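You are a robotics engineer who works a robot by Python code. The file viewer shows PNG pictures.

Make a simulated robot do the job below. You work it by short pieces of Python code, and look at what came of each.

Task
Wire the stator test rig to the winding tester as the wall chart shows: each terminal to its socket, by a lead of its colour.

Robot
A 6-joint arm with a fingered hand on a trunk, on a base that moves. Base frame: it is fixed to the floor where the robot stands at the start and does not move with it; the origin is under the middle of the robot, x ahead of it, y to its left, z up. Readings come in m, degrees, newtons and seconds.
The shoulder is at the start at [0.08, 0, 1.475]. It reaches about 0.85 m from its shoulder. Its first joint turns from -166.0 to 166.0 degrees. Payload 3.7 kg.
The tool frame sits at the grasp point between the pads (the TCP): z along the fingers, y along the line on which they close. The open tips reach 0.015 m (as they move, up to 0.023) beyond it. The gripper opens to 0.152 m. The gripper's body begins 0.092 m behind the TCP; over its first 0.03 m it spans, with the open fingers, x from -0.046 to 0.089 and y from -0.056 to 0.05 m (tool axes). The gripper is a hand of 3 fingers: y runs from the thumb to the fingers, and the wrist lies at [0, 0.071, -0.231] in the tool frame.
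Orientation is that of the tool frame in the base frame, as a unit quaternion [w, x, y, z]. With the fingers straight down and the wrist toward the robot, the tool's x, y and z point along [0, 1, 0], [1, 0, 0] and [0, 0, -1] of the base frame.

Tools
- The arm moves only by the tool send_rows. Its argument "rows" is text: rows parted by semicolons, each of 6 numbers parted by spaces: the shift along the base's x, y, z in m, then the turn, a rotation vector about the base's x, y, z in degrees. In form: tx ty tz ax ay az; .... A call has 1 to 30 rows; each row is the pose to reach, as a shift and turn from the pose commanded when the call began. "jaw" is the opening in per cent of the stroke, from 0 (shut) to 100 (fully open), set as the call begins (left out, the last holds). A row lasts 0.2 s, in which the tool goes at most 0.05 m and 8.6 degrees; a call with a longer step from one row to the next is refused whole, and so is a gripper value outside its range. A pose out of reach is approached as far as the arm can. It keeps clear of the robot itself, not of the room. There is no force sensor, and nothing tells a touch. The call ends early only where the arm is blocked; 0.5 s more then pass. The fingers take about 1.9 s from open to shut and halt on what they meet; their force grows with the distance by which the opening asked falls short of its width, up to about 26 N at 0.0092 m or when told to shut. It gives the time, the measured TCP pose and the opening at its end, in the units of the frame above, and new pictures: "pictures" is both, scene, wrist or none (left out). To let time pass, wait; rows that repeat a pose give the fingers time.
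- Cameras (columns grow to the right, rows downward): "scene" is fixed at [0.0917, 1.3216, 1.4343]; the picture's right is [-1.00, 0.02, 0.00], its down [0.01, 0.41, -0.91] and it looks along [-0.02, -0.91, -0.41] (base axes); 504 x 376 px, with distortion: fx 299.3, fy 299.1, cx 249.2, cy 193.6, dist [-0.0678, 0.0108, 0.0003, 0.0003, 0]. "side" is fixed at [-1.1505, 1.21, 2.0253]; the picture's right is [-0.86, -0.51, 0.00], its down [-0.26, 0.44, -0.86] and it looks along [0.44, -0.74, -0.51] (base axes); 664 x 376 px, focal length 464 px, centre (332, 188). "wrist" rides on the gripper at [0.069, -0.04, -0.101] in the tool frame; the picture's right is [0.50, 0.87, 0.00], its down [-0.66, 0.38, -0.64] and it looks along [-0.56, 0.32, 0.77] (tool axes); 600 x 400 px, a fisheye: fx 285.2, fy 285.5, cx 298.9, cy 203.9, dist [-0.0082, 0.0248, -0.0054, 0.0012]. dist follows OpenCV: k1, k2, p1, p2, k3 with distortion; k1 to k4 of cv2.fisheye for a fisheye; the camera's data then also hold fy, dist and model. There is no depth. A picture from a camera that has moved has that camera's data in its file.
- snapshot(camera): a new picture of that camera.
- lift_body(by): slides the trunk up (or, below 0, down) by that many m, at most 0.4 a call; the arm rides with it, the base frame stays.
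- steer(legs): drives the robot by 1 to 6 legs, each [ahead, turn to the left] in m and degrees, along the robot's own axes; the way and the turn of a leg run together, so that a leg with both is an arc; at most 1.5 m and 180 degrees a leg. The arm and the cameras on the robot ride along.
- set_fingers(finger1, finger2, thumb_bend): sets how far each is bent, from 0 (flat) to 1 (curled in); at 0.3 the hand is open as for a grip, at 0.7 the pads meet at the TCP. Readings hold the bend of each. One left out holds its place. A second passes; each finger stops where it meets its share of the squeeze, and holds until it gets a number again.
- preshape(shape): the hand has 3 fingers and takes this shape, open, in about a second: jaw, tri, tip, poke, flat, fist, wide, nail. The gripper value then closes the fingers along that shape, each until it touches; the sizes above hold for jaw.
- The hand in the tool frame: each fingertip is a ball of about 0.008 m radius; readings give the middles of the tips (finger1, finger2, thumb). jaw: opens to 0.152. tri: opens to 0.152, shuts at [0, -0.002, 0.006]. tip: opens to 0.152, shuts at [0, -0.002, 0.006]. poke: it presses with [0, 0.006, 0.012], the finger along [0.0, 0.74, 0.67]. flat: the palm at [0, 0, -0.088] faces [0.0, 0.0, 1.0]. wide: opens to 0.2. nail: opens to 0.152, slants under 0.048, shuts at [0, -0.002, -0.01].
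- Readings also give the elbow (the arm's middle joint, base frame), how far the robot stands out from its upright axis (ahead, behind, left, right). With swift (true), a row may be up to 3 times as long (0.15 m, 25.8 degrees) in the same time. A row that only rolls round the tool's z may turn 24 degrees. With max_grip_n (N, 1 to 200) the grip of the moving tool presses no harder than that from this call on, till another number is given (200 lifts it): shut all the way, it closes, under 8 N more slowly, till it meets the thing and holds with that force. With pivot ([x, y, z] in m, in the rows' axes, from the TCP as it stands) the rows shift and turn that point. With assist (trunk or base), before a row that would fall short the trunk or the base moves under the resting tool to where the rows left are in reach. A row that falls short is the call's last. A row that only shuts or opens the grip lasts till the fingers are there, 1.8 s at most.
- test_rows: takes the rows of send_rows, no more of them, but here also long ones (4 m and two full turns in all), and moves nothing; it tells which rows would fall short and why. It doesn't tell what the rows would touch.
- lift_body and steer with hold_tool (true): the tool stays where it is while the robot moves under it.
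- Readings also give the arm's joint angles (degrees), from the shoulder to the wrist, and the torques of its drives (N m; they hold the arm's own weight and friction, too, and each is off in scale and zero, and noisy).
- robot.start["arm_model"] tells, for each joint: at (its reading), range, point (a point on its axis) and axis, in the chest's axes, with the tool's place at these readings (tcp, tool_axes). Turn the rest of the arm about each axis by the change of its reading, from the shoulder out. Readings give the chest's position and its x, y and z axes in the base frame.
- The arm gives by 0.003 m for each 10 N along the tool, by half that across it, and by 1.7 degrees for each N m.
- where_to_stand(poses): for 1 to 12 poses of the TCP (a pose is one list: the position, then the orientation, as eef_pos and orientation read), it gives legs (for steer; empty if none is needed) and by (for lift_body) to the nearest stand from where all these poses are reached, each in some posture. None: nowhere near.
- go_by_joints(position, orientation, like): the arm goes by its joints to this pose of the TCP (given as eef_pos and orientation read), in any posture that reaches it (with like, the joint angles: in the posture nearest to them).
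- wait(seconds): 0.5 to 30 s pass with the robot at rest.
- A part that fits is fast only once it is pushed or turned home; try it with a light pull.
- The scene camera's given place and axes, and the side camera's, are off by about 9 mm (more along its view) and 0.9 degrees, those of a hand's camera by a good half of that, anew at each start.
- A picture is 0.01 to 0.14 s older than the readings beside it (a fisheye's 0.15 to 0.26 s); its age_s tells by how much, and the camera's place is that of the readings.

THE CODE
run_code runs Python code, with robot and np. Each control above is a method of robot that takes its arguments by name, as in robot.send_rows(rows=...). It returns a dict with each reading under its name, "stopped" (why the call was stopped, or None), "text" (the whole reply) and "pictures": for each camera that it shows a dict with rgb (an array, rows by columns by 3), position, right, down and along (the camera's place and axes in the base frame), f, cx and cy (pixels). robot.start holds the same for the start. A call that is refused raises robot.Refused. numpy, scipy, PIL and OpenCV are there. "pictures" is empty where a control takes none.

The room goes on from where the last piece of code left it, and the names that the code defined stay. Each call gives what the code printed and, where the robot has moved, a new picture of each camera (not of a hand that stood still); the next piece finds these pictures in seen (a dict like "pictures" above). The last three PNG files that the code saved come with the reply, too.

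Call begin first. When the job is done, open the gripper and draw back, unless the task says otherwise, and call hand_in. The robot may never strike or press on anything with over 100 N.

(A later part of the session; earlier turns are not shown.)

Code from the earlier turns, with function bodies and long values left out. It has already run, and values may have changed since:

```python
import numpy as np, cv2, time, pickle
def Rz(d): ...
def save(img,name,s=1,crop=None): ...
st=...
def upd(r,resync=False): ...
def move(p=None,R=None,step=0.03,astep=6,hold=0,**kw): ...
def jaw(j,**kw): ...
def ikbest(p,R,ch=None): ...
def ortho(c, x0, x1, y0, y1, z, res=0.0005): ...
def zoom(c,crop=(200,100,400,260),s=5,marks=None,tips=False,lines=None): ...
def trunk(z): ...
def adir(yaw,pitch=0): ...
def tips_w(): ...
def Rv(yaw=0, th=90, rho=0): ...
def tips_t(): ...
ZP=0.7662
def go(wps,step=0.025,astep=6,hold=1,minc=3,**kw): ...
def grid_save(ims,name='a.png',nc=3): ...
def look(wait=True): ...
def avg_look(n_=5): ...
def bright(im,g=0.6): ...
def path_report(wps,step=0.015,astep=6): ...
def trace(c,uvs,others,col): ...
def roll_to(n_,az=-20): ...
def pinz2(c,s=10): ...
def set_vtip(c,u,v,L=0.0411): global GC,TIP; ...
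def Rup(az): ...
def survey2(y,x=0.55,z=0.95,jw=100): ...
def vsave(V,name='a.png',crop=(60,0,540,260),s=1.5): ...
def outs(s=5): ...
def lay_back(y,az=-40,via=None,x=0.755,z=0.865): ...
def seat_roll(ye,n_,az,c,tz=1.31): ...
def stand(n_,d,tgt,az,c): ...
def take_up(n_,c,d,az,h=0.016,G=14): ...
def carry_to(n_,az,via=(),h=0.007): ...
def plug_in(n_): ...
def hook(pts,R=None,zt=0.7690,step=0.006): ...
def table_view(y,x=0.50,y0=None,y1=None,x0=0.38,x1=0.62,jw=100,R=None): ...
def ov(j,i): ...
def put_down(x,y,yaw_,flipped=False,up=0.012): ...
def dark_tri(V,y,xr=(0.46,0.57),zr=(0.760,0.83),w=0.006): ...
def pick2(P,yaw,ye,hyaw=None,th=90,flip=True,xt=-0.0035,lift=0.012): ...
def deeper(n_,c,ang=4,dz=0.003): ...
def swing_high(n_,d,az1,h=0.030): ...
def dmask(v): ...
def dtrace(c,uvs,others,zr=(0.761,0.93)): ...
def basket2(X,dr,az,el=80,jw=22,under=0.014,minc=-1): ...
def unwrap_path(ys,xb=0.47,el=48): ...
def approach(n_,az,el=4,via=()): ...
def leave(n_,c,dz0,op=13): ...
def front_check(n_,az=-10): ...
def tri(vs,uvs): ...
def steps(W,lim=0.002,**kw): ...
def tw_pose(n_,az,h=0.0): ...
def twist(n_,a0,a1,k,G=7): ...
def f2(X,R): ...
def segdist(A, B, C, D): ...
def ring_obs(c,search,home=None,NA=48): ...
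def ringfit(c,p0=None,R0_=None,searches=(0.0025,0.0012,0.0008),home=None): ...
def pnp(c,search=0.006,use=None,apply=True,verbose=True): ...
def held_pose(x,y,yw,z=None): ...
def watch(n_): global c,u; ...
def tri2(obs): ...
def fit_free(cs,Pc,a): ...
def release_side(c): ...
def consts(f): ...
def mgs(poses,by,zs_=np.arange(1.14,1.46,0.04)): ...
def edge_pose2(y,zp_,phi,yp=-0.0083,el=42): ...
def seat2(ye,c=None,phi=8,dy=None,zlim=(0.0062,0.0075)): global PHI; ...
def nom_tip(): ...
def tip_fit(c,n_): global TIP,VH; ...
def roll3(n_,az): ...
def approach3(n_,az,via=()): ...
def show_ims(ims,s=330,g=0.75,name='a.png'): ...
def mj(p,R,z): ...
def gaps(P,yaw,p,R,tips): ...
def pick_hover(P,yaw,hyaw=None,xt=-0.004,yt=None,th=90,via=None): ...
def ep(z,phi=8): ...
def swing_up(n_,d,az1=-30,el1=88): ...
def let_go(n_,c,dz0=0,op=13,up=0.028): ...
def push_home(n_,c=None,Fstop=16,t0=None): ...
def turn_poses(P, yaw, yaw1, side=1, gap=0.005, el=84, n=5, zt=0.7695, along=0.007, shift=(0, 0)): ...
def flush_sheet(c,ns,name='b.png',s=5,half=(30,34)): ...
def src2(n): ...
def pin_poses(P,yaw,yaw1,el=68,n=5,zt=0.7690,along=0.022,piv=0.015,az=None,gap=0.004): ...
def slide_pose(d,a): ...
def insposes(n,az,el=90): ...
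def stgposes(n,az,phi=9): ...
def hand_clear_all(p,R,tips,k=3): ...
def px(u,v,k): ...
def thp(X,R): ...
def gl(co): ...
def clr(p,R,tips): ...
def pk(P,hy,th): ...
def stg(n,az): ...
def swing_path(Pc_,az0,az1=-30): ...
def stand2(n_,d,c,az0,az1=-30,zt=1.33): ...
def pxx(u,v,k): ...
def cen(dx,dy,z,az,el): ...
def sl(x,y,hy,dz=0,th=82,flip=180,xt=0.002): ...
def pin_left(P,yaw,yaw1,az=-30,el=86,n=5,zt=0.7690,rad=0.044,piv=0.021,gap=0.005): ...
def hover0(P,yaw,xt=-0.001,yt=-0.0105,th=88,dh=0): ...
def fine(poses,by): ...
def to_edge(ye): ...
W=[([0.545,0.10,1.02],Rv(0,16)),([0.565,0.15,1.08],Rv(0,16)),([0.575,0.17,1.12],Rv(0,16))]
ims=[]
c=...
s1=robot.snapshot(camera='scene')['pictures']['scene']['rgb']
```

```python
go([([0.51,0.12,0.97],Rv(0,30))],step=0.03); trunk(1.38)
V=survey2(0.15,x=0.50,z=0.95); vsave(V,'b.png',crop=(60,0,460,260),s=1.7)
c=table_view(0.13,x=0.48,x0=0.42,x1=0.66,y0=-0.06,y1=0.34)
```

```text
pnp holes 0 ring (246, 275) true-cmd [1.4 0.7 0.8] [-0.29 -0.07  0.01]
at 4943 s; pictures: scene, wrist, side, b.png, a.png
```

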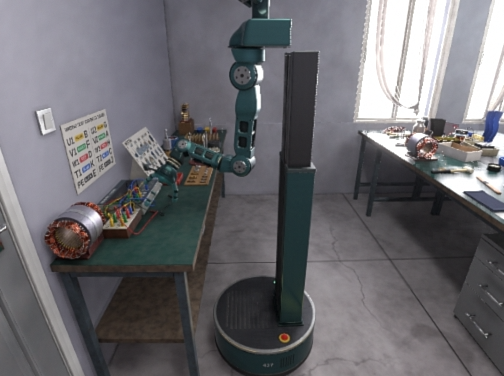

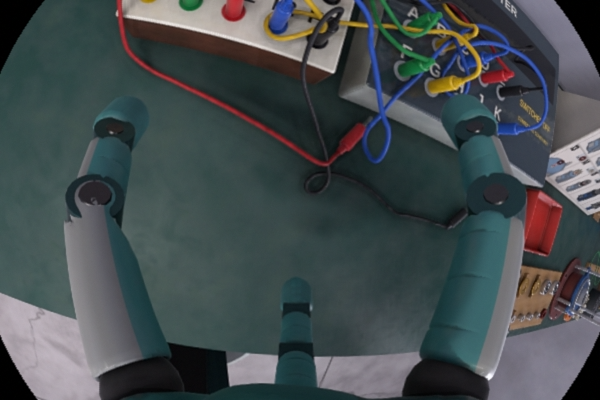

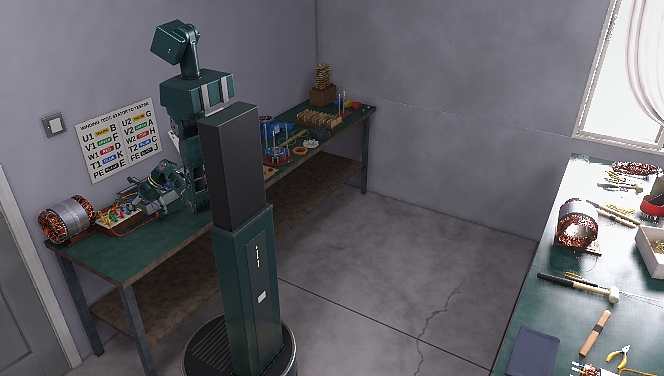

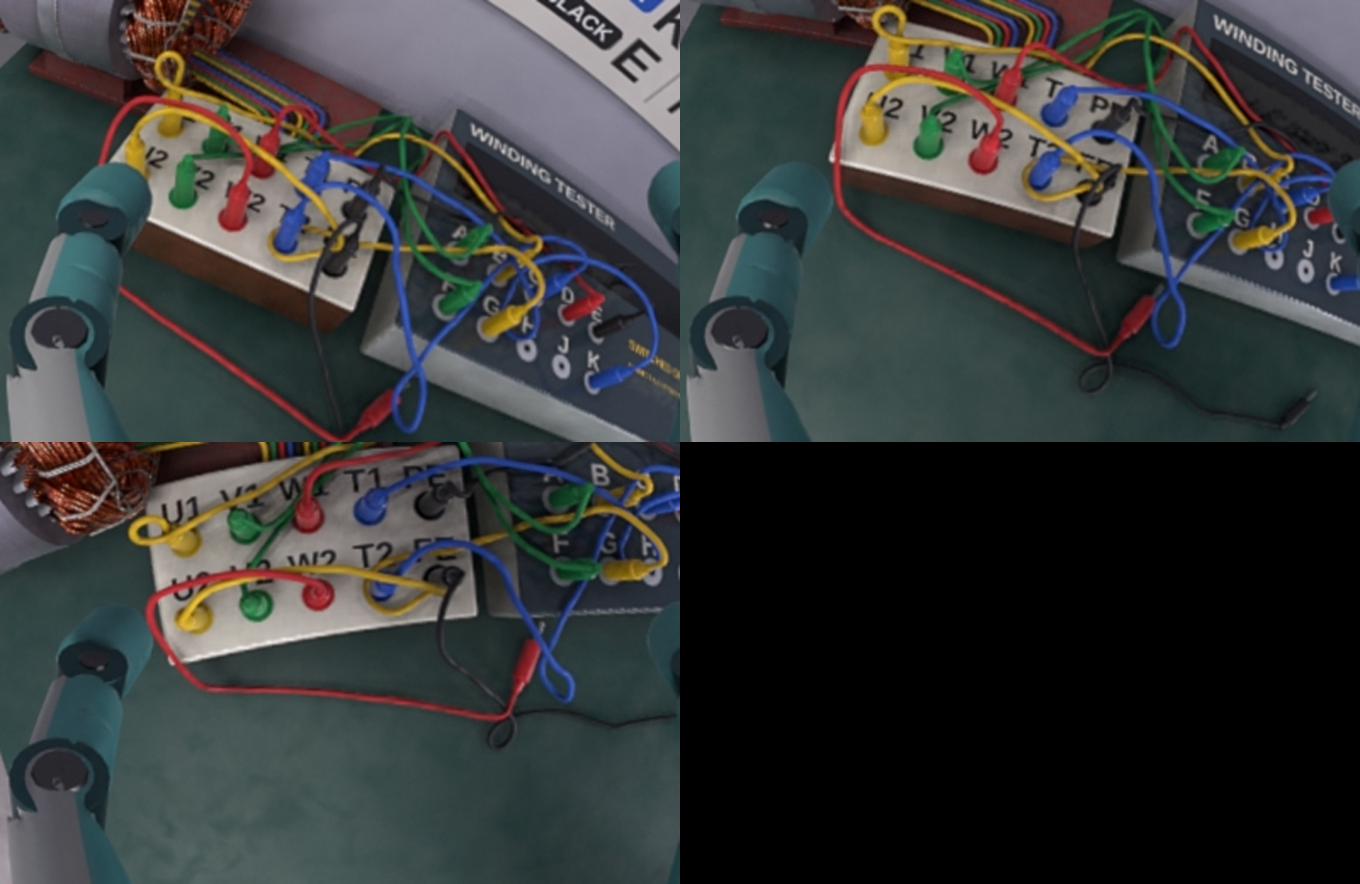

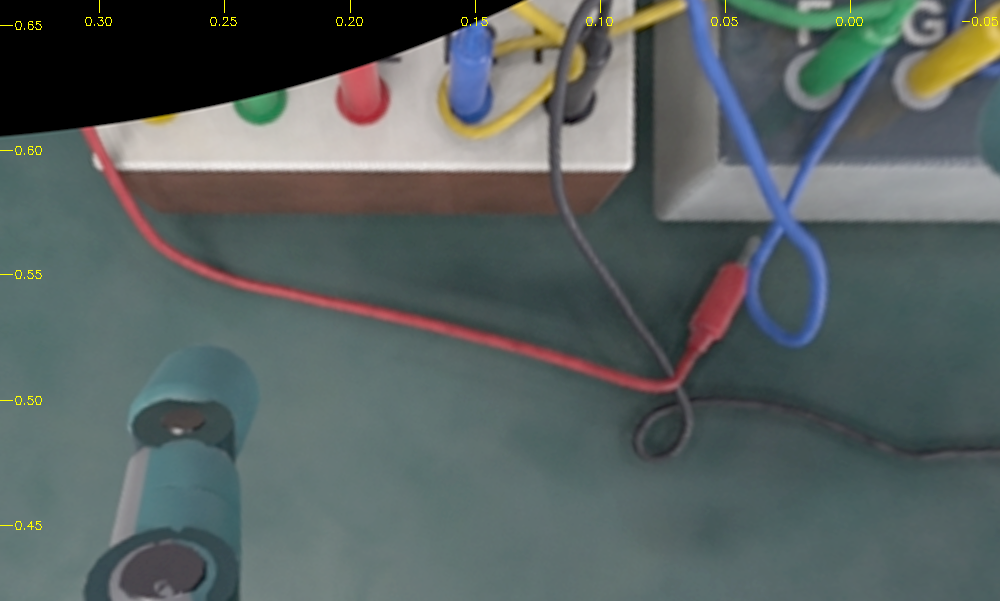

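```python
def pq(u,v,k):
    u0=u-(680 if k==1 else 0); v0=v-(442 if k==2 else 0); return (60+u0/1.7-0.2,v0/1.7-0.2)
o=trace(V[2],[pq(*q,2) for q in [(300,578),(200,577),(165,590),(150,610),(160,640),(180,668),(207,688),(300,693),(400,705),(480,717)]],V[:2]+[c],'red')
print('kink',tri(V[1:],[pq(1106,352,1),pq(503,716,2)]))
print('plug',tri(V,[pq(377,410,0),pq(1139,314,1),pq(526,662,2)]))
o=trace(V[2],[pq(*q,2) for q in [(200,596),(230,580),(280,570),(330,570)]],V[:2],'yellow')
```

```text
(236.27058823529413, 79.8) [([0.6123, 0.1991, 0.7773], 0.26)]
(177.44705882352943, 79.21176470588235) []
(156.85882352941178, 86.85882352941177) []
(148.03529411764708, 98.62352941176471) []
(153.91764705882355, 116.27058823529411) []
(165.68235294117648, 132.74117647058824) []
(181.56470588235294, 144.5058823529412) []
(236.27058823529413, 147.44705882352943) [([0.5393, 0.2106, 0.7675], 0.28)]
(295.09411764705885, 154.5058823529412) [([0.5229, 0.1485, 0.7809], 0.29)]
(342.1529411764706, 161.56470588235297) [([0.5076, 0.0967, 0.7845], 0.3)]
kink (array([0.5061, 0.0798, 0.7858]), [[-0.8, -0.2], [0.8, 0.0]])
plug (array([0.538 , 0.053 , 0.7667]), [[1.2, -0.5], [-1.1, 0.6], [-0.1, -0.1]])
(177.44705882352943, 90.38823529411765) [([0.6059, 0.2416, 0.8705], 0.31), ([0.612, 0.2579, 0.796], 0.2)]
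(195.09411764705885, 80.97647058823529) [([0.61, 0.2278, 0.8694], 0.27), ([0.6056, 0.2211, 0.9131], 0.2)]
(224.5058823529412, 75.09411764705882) [([0.6079, 0.2048, 0.8916], 0.1), ([0.6057, 0.2037, 0.9129], 0.1)]
(253.91764705882355, 75.09411764705882) [([0.6068, 0.1846, 0.8669], 0.27)]
at 4943 s; pictures: none, as the robot has not moved
```

```python
go([([0.49,0.2,0.95],Rv(-5,45))],step=0.03)
V=survey2(0.27,x=0.50,z=0.95); vsave(V,'b.png',crop=(150,10,430,210),s=2.5)
```

```text
at 4949 s; pictures: scene, wrist, side, b.png
```

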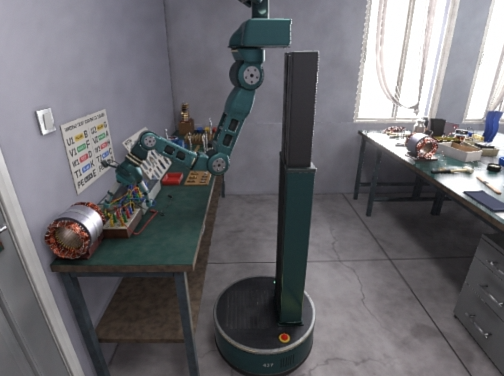

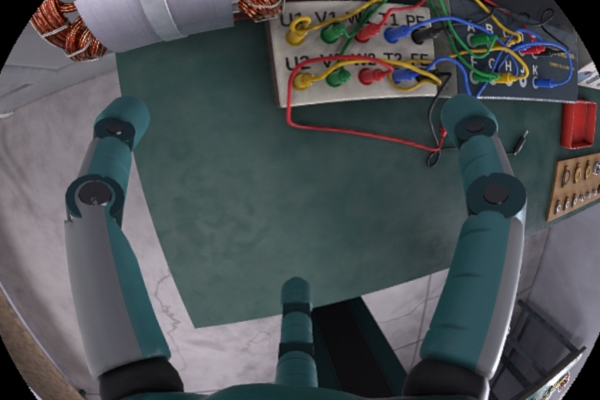

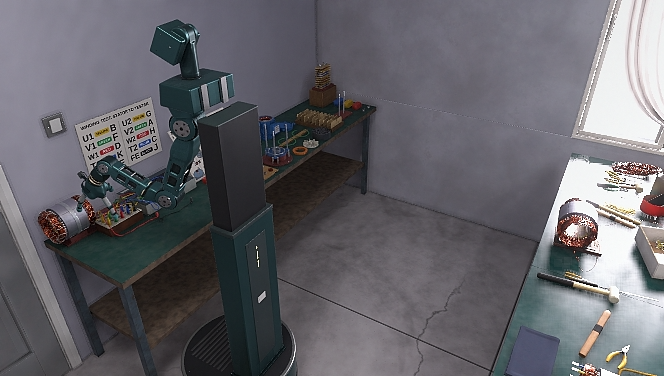

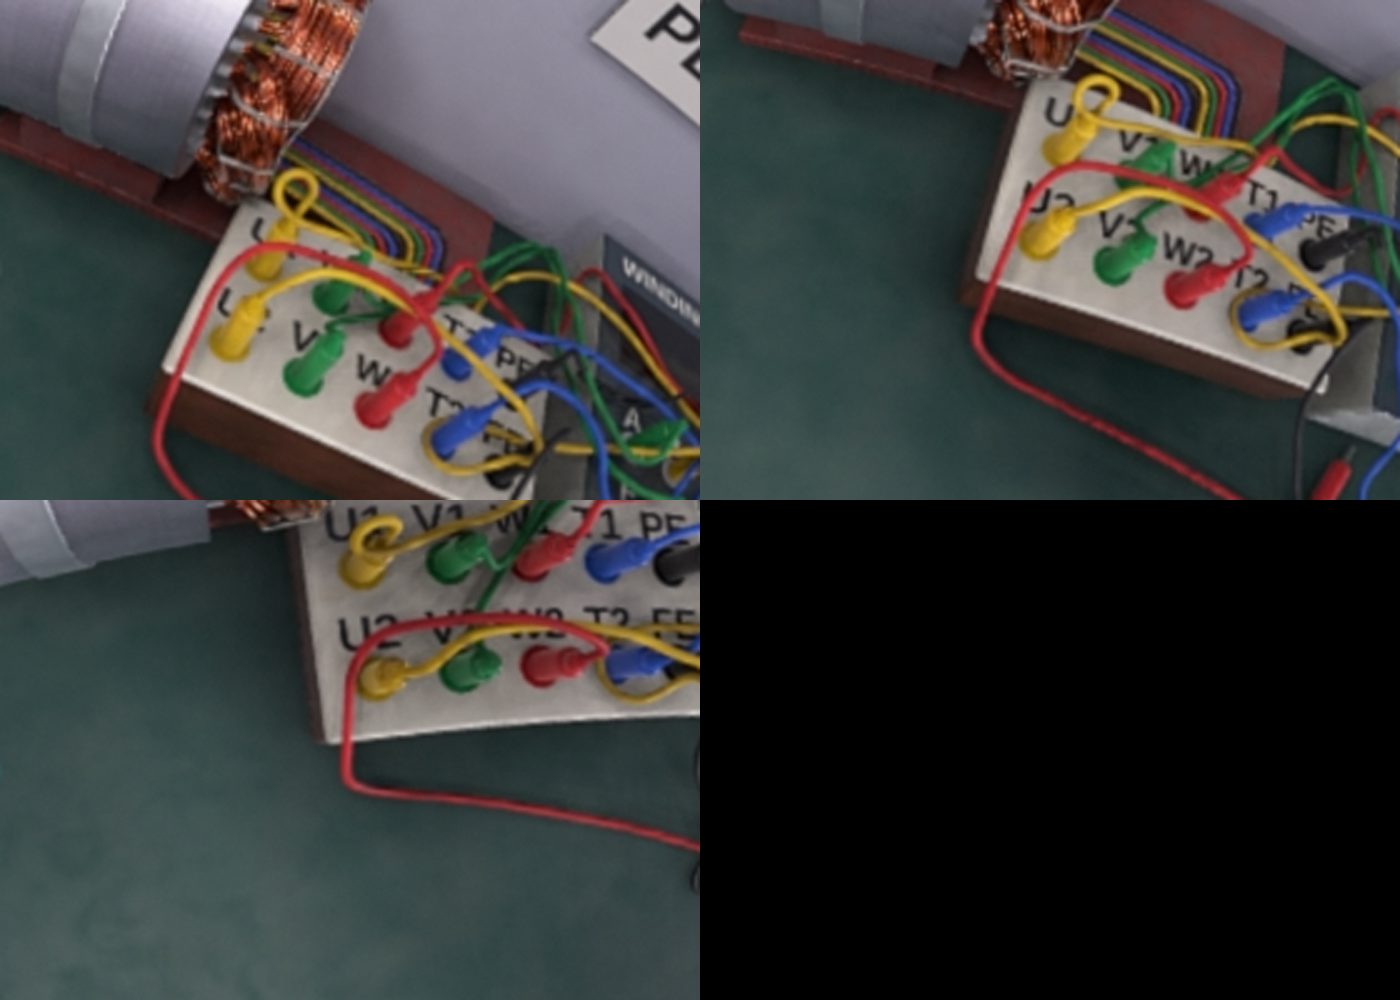

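```python
def pq(u,v,k):
    u0=u-(700 if k==1 else 0); v0=v-(500 if k==2 else 0); return (150+u0/2.5-0.3,10+v0/2.5-0.3)
o=trace(V[2],[pq(*q,2) for q in [(570,626),(500,618),(430,622),(385,633),(358,660),(350,700),(347,750),(350,782),(400,795)]],V[:2],'red')
o=trace(V[2],[pq(*q,2) for q in [(440,660),(480,635),(540,628)]],V[:2],'yellow')
```

```text
(377.7, 60.1) [([0.6091, 0.2072, 0.8728], 0.33), ([0.6154, 0.1754, 0.8108], 0.29)]
(349.7, 56.900000000000006) [([0.6122, 0.2306, 0.8724], 0.28)]
(321.7, 58.5) [([0.6128, 0.2512, 0.867], 0.29), ([0.6017, 0.2794, 0.9628], 0.21)]
(303.7, 62.900000000000006) [([0.6111, 0.2644, 0.8618], 0.31)]
(292.9, 73.7) [([0.6041, 0.272, 0.8519], 0.29)]
(289.7, 89.7) [([0.5916, 0.274, 0.8388], 0.28), ([0.5915, 0.2747, 0.8428], 0.27)]
(288.5, 109.7) [([0.5729, 0.2725, 0.8076], 0.33)]
(289.7, 122.5) [([0.5609, 0.2739, 0.8139], 0.31), ([0.5607, 0.2735, 0.8114], 0.31)]
(309.7, 127.7) [([0.5468, 0.2443, 0.7642], 0.28), ([0.5697, 0.2834, 0.9415], 0.26)]
(325.7, 73.7) [([0.6006, 0.2495, 0.8669], 0.26), ([0.5975, 0.2655, 0.92], 0.17)]
(341.7, 63.7) [([0.6073, 0.2372, 0.871], 0.28)]
(365.7, 60.900000000000006) [([0.6089, 0.2164, 0.87], 0.25)]
at 4949 s; pictures: none, as the robot has not moved
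```

```python
go([([0.50,0.22,0.93],Rv(-25,65))],step=0.03); trunk(1.43)
c=table_view(0.17,x=0.48,x0=0.42,x1=0.62,y0=0.02,y1=0.32)
LP=[([0.515,0.19,0.83],Rv(-30,78)),([0.51,0.22,0.91],Rv(-25,60)),([0.52,0.24,1.0],Rv(-15,42)),([0.525,0.20,1.08],Rv(-10,35)),([0.51,0.07,1.04],Rv(-10,38)),([0.485,0.0,0.96],Rv(-15,48))]
for p_,R_ in LP: print(p_,round(ikbest(np.array(p_),R_)[1]),np.linalg.norm(np.array(p_)-[0.599,0.19,0.85]).round(3))
for p_ in ([0.45,0.0,0.90],[0.41,0.02,0.85],[0.37,0.04,0.80]): print(p_,[round(ikbest(np.array(p_),Rv(-30,el))[1]) for el in (60,75,88)])
```

```text
pnp holes 0 ring (227, 259) true-cmd [ 1.2 -1.1  0.8] [-0.36 -0.01  0.33]
[0.515, 0.19, 0.83] 53 0.086
[0.51, 0.22, 0.91] 44 0.111
[0.52, 0.24, 1.0] 29 0.177
[0.525, 0.2, 1.08] 17 0.242
[0.51, 0.07, 1.04] 26 0.242
[0.485, 0.0, 0.96] 27 0.247
[0.45, 0.0, 0.9] [36, 23, 15]
[0.41, 0.02, 0.85] [43, 29, 20]
[0.37, 0.04, 0.8] [49, 36, 27]
at 4954 s; pictures: scene, wrist, side, a.png
```

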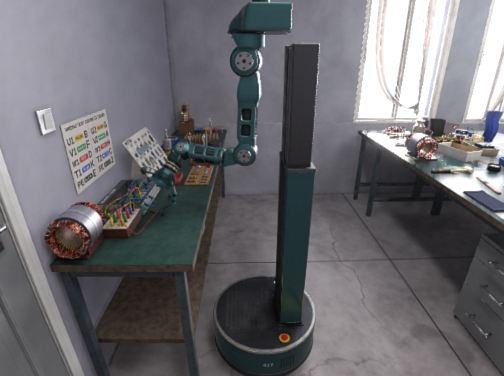

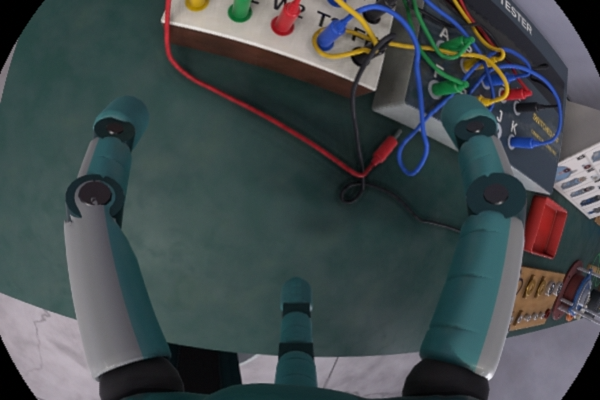

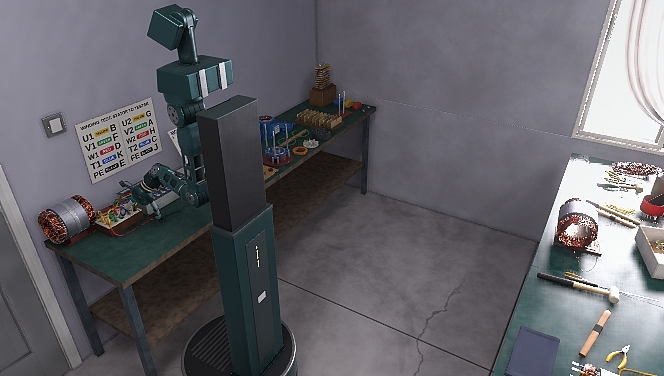

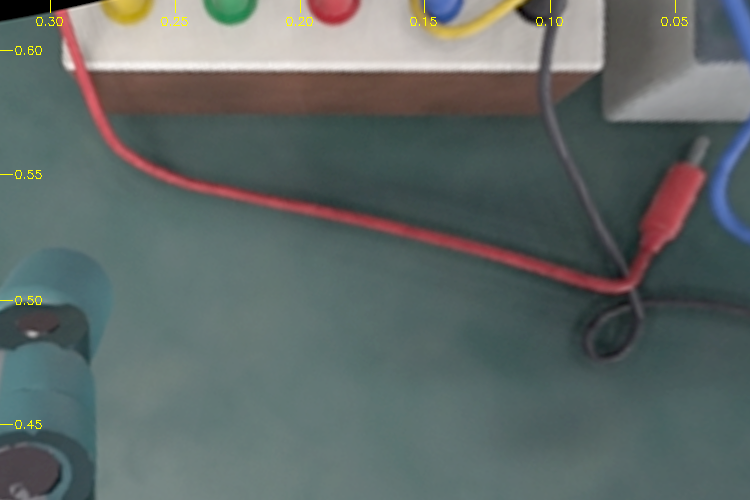

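```python
print(tri(V,[pq(159,452,0),pq(980,352,1),pq(349,780,2)]))
o=trace(c,[(200,85),(240,105),(280,127),(320,152)],V,'red')
```

```text
(array([0.5565, 0.2659, 0.7715]), [[-0.4, 1.1], [-1.1, -2.3], [1.8, 0.7]])
(200, 85) [([0.5444, 0.2397, 0.7615], 0.18)]
(240, 105) [([0.5359, 0.2002, 0.7632], 0.19)]
(280, 127) [([0.5258, 0.1618, 0.7719], 0.18)]
(320, 152) [([0.5144, 0.1222, 0.7773], 0.19)]
at 4954 s; pictures: none, as the robot has not moved
```

```python
trunk(1.455); jaw(15); R_=Rv(-30,84); T3=np.array(st.r['fingertips']); print((T3@R_.T).round(4))
X=np.array([0.521,0.145,0.774]); nn=np.cross([0,0,1],adir(77)); s=(T3@R_.T)@nn; s0=(R_@[0,0,0.006])@nn
lo,hi=s[s<s0].max(),s[s>s0].min(); print('gap',(hi-lo)*1000)
p_=X-R_@np.array([0,0,0.006]); p_=p_-nn*((hi+lo)/2-s0); p_[2]+=0.7695-(p_+T3@R_.T)[:,2].min()
print(hand_clear_all(p_,R_,T3))
go([(p_+[-0.01,0,0.06],R_),(p_+[0,0,0.02],R_)],step=0.02,minc=0); go([(p_,R_)],step=0.006,minc=-2); c=look(); ims=[zoom(c,(180,90,420,290),2)]
jaw(0,max_grip_n=5); upd(robot.wait(seconds=0.7)); c=look(); ims.append(zoom(c,(180,90,420,290),2)); print(tips_t(),tips_w()[:,2])
move(st.p+[0,0.003,0.02],step=0.006,hold=1); c=look(); ims.append(zoom(c,(180,90,420,290),2)); print(tips_t())
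grid_save([bright(i,0.7) for i in ims],nc=3)
```

```text
[[ 0.0069 -0.0109 -0.0021]
 [-0.0116  0.0005 -0.0036]
 [ 0.0087  0.0147 -0.0041]]
gap 16.6293876546323
[('table', 11.4, 'dist2'), ('plug', 13.9, 'cam'), ('box', 19.5, 'kn2')]
[[5.7, 4.6, 6.9], [-9.8, 4.9, 7.4], [-0.2, -8.0, 7.4]] [0.7724 0.7703 0.7714]
[[6.4, 4.1, 7.0], [-9.8, 4.9, 7.4], [-0.2, -8.0, 7.4]]
at 4966 s; pictures: scene, wrist, side, a.png
```

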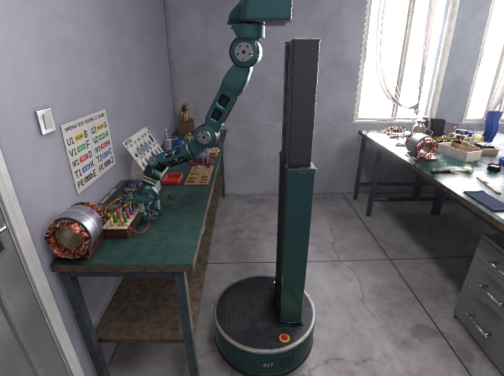

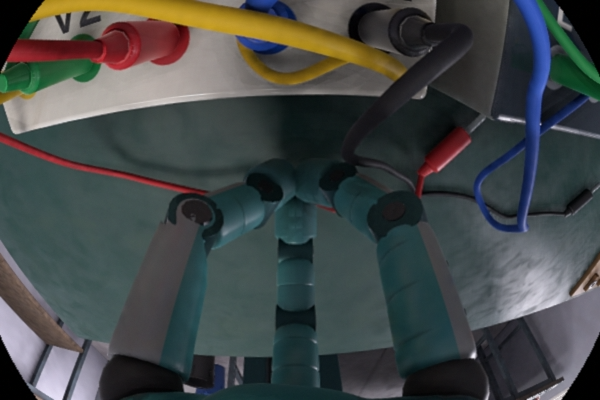

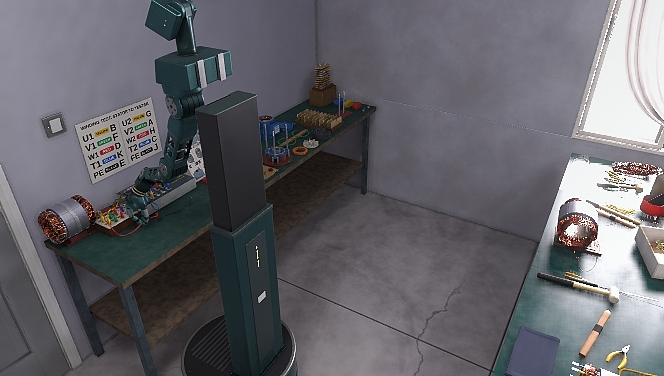

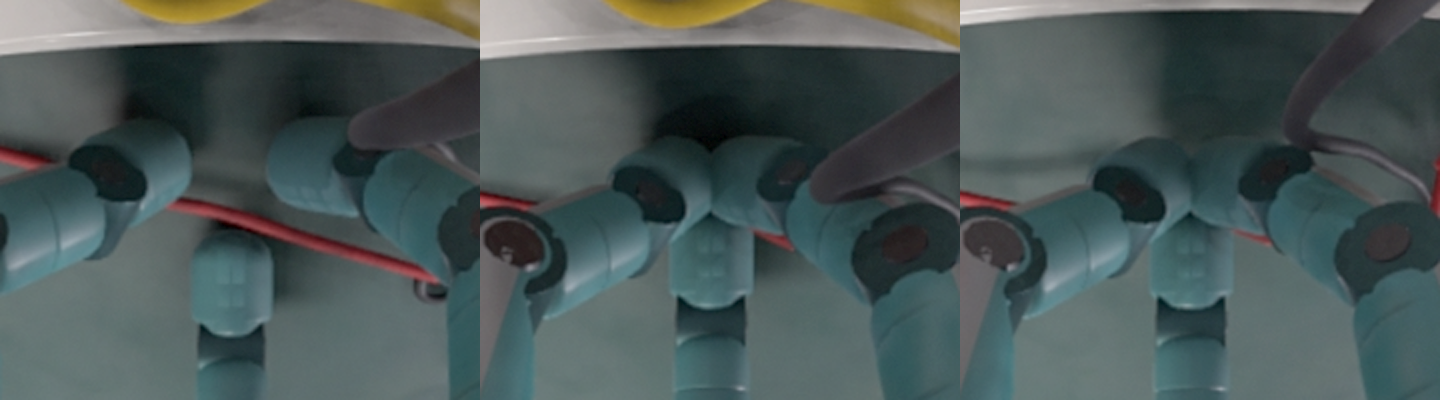

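```python
LP=[([0.512,0.19,0.84],Rv(-30,78)),([0.505,0.22,0.91],Rv(-25,62)),([0.51,0.24,0.99],Rv(-18,48)),([0.515,0.21,1.06],Rv(-12,42))]
path_report(LP); ims=[]
for w in LP:
    go([w],step=0.012,astep=5,minc=1); c=look(); ims.append(cv2.resize(bright(c['rgb'],0.8),(600,400))); dd=(np.array(st.r['eef_pos'])-st.p)*1000; print(dd.round(1),tips_t())
    if c['tips'][1,0]>-0.008 or np.linalg.norm(dd)>4: print('CHECK'); break
grid_save(ims,nc=2)
def scene_zoom(name='b.png',box=(60,90,220,260)):
    s1=robot.snapshot(camera='scene')['pictures']['scene']['rgb']; save(cv2.resize(s1[box[1]:box[3],box[0]:box[2]],None,fx=5,fy=5,interpolation=cv2.INTER_CUBIC),name)
scene_zoom()
```

```text
margins [51, 57, 57, 53, 44, 36, 30, 24] jump 6 (34.9, 'mid2', 'box')
[-0.7 -0.5 -0.4] [[6.5, 3.7, 7.1], [-9.8, 4.9, 7.4], [-0.2, -8.0, 7.4]]
[-0.8 -0.4  0.2] [[6.5, 3.7, 7.1], [-9.8, 4.9, 7.4], [-0.2, -8.0, 7.4]]
[-1.5  0.9  0.1] [[6.5, 3.7, 7.1], [-9.8, 4.9, 7.4], [-0.2, -8.0, 7.4]]
[-1.5  1.1  0. ] [[6.5, 3.7, 7.1], [-9.8, 4.9, 7.4], [-0.2, -8.0, 7.4]]
at 4975 s; pictures: scene, wrist, side, a.png, b.png
```

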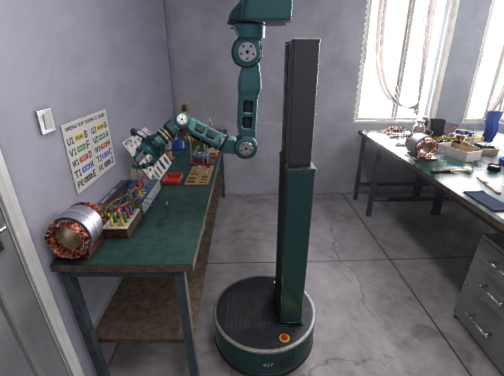

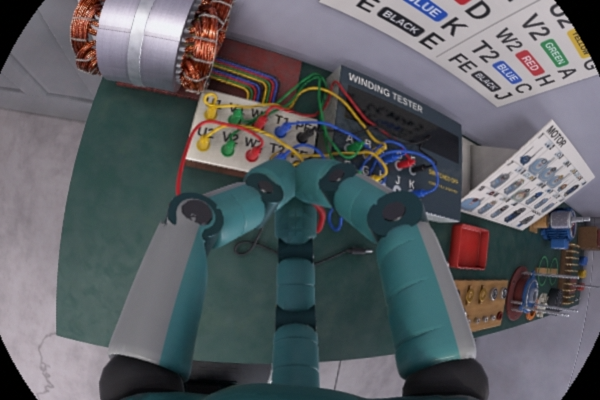

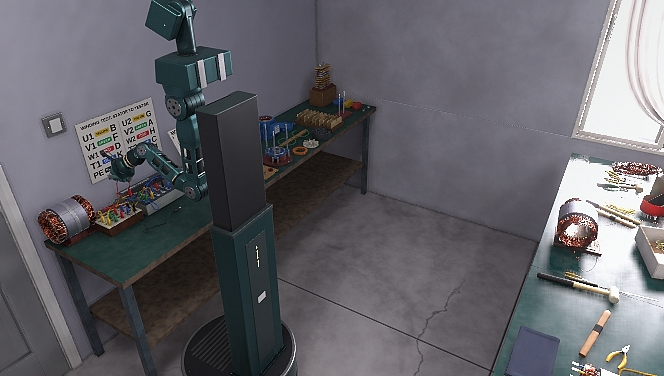

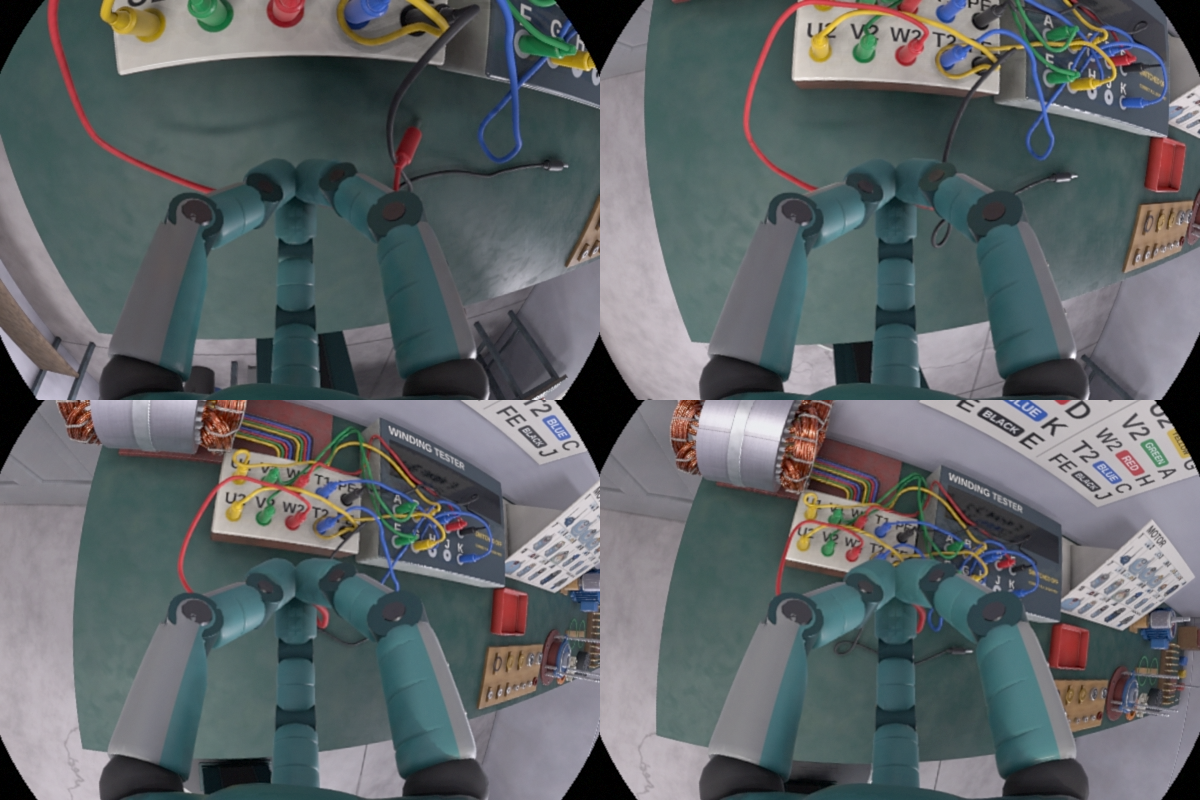

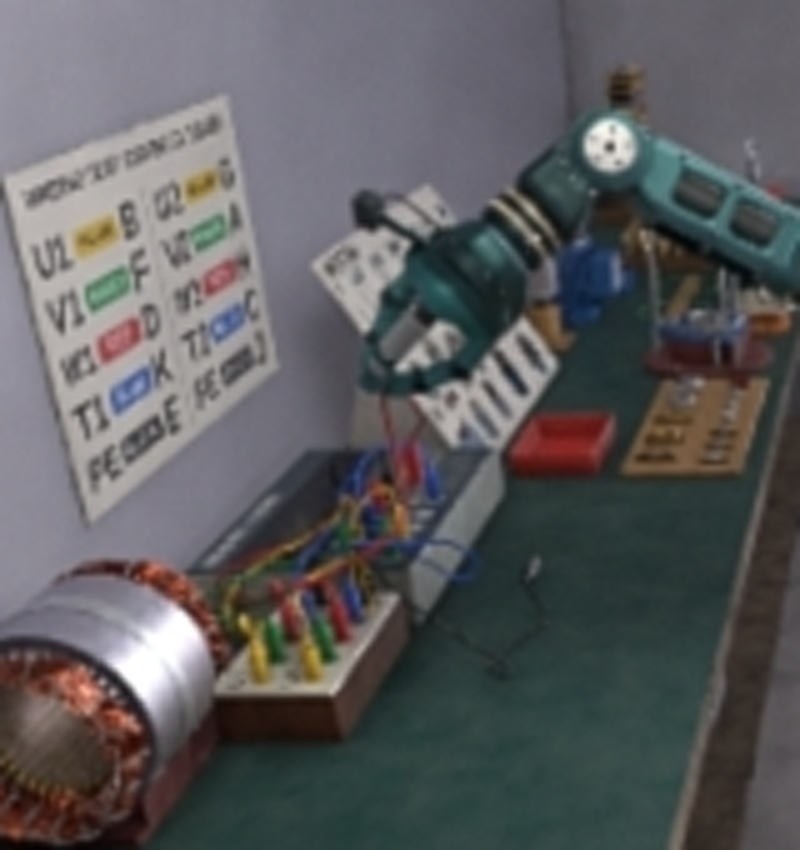

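```python
LP=[([0.515,0.19,1.105],Rv(-12,38)),([0.50,0.09,1.08],Rv(-12,40)),([0.485,0.02,1.02],Rv(-15,45))]
path_report(LP); ims=[]
for w in LP:
    go([w],step=0.010,astep=5,minc=1); c=look(); ims.append(bright(zoom(c,(40,40,360,260),2),0.8)); dd=(np.array(st.r['eef_pos'])-st.p)*1000; print(dd.round(1),tips_t())
    if c['tips'][1,0]>-0.008 or np.linalg.norm(dd)>4: print('CHECK'); break
grid_save(ims,nc=2); scene_zoom()
```

```text
margins [21, 15, 17, 19, 24, 28] jump 3 (188.5, 'dist2', 'plug')
[-0.2  0.2  1.1] [[6.5, 3.7, 7.1], [-9.8, 4.9, 7.4], [-0.2, -8.0, 7.4]]
[-1.   0.5  0.8] [[6.5, 3.7, 7.1], [-9.8, 4.9, 7.4], [-0.2, -8.0, 7.4]]
[-1.5 -0.3  0. ] [[6.5, 3.7, 7.1], [-9.8, 4.9, 7.4], [-0.2, -8.0, 7.4]]
at 4984 s; pictures: scene, wrist, side, a.png, b.png
```

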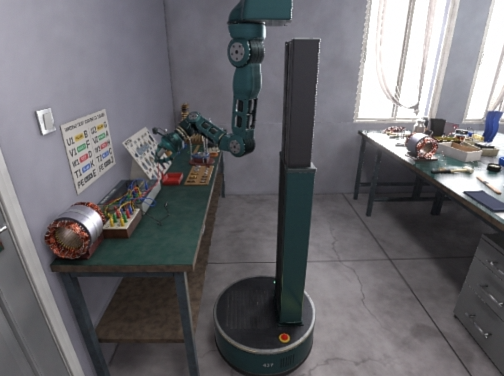

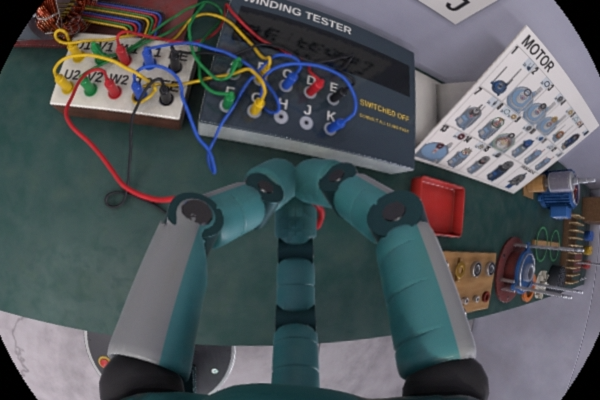

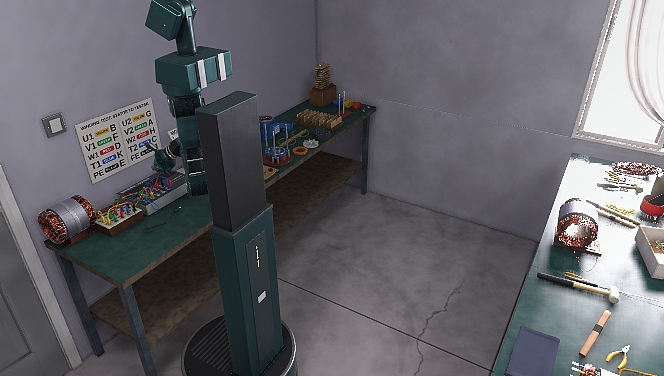

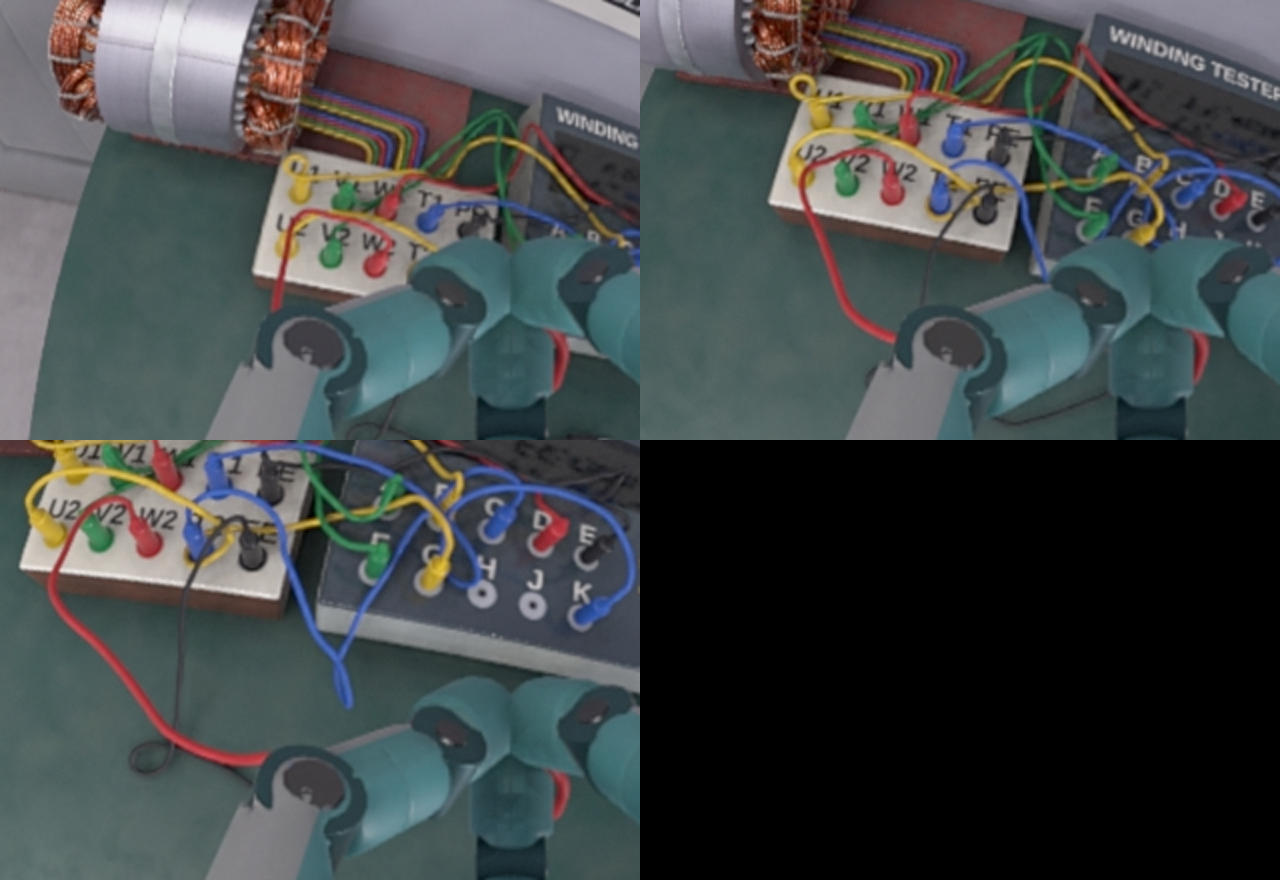

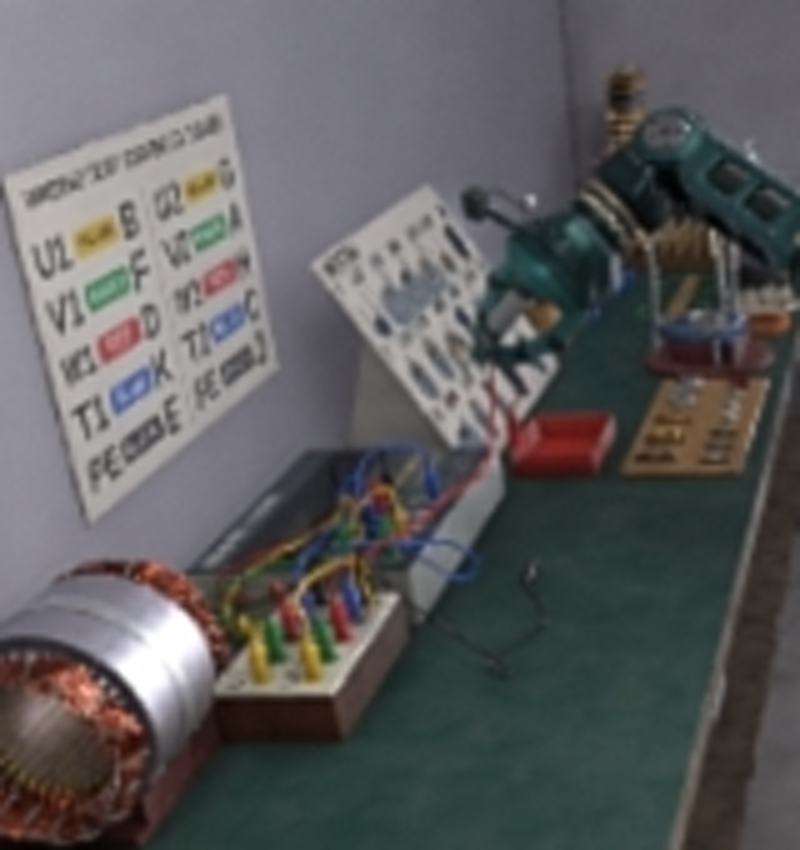

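```python
def ortho_grid(c,x0,x1,y0,y1,name='a.png',res=0.0005):
    o=bright(ortho(c,x0,x1,y0,y1,ZP,res),0.65).copy()
    for yy in np.arange(np.ceil(y0/0.05)*0.05,y1,0.05):
        j=int((y1-yy)/res); cv2.line(o,(j,0),(j,12),(255,255,0),1); cv2.putText(o,'%.2f'%yy,(j-15,25),0,0.4,(255,255,0),1)
    for xx in np.arange(np.ceil(x0/0.05)*0.05,x1,0.05):
        i=int((x1-xx)/res); cv2.line(o,(0,i),(12,i),(255,255,0),1); cv2.putText(o,'%.2f'%xx,(14,i+4),0,0.4,(255,255,0),1)
    save(o,name)
go([([0.47,0.0,0.99],Rv(-12,32))],step=0.010,astep=5,minc=1); c=avg_look(2); pnp(c); ortho_grid(c,0.33,0.62,-0.2,0.28)
go([([0.455,-0.01,0.98],Rv(-25,72))],step=0.010,astep=5,minc=1); c=avg_look(2); pnp(c); ortho_grid(c,0.33,0.62,-0.2,0.28,'b.png'); print(tips_t())
```

```text
pnp holes 2 ring (107, 109) true-cmd [0.  0.1 0.1] [0.31 0.32 0.21]
pnp holes 0 ring (28, 33) true-cmd [-0.7  1.   1.2] [ 0.25 -0.14  0.13]
[[6.5, 3.7, 7.1], [-9.8, 4.9, 7.4], [-0.2, -8.0, 7.4]]
at 4988 s; pictures: scene, wrist, side, a.png, b.png
```

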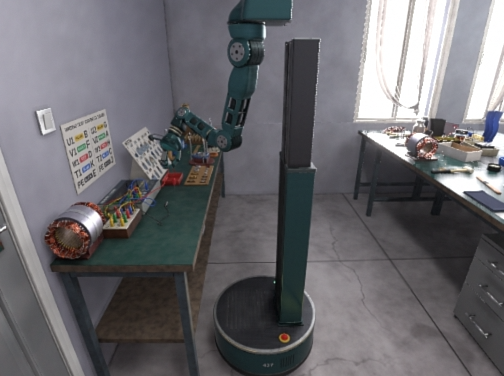

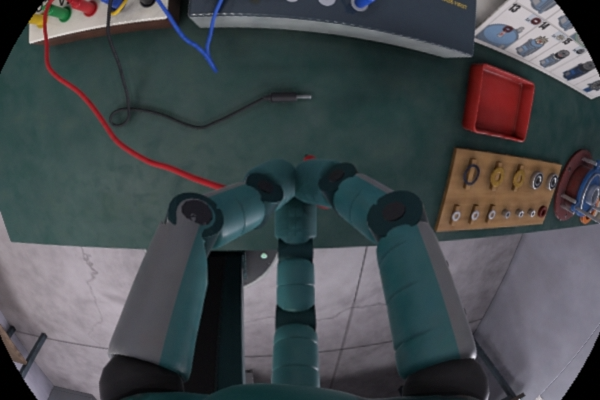

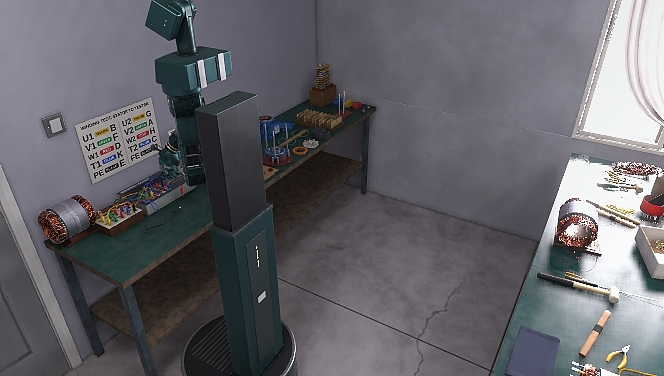

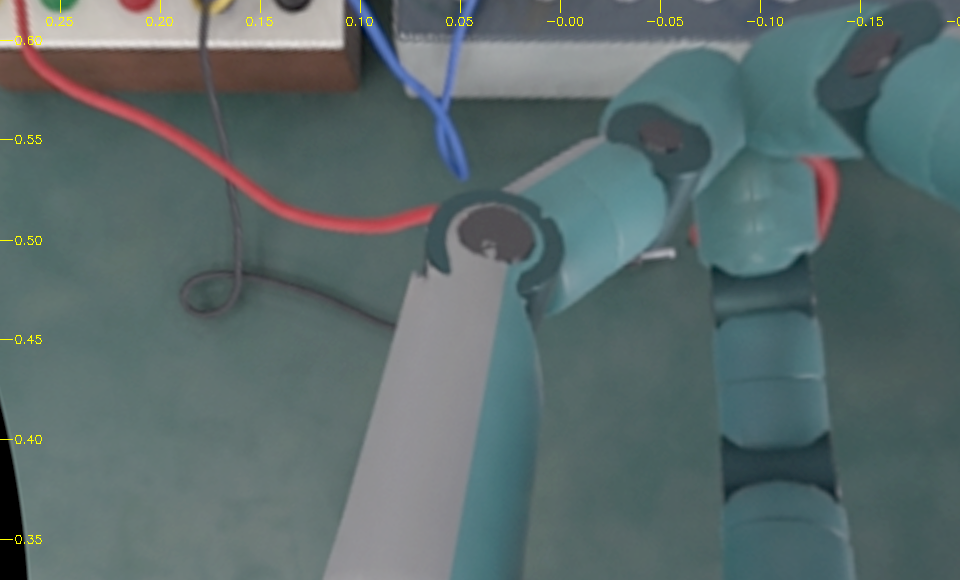

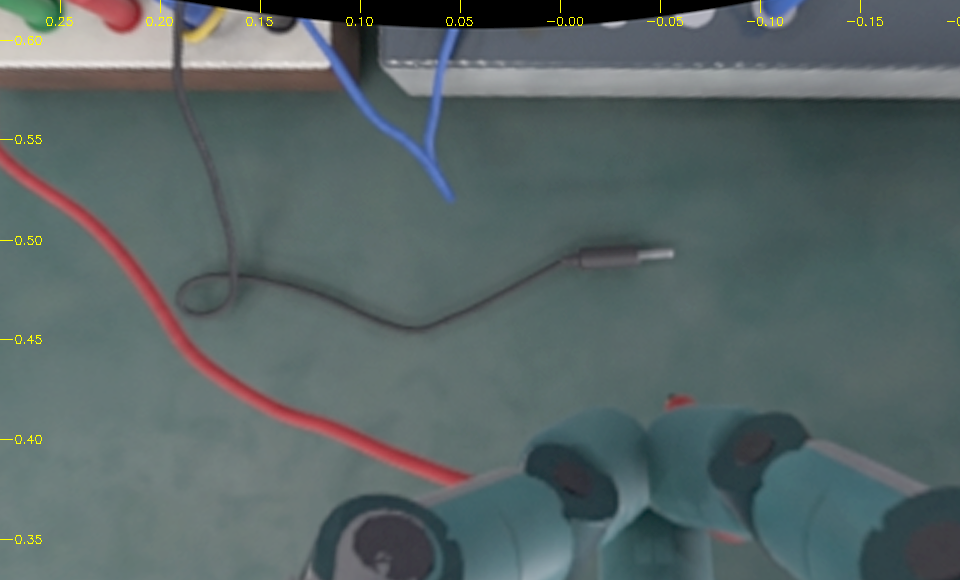

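```python
LP=[([0.445,0.01,0.92],Rv(-25,65)),([0.435,0.02,0.87],Rv(-25,62)),([0.42,0.025,0.84],Rv(-25,62))]
path_report(LP); ims=[]
for w in LP:
    go([w],step=0.010,astep=5,minc=1); c=look(); ims.append(cv2.resize(bright(c['rgb'],0.8),(480,320))); dd=(np.array(st.r['eef_pos'])-st.p)*1000; print(dd.round(1),tips_t())
    if c['tips'][1,0]>-0.008 or np.linalg.norm(dd)>4: print('CHECK'); break
grid_save(ims,nc=3); scene_zoom(box=(90,140,230,250))
```

```text
margins [17, 26, 34, 41] jump 3 (67.3, 'dist1', 'table')
[0.5 0.5 0.3] [[6.5, 3.7, 7.1], [-9.8, 4.9, 7.4], [-0.2, -8.0, 7.4]]
[-1.2  1.7 -0.8] [[6.5, 3.7, 7.1], [-9.8, 4.9, 7.4], [-0.2, -8.0, 7.4]]
[0.4 0.3 1.4] [[6.5, 3.7, 7.1], [-9.8, 4.9, 7.4], [-0.2, -8.0, 7.4]]
at 4995 s; pictures: scene, wrist, side, a.png, b.png
```

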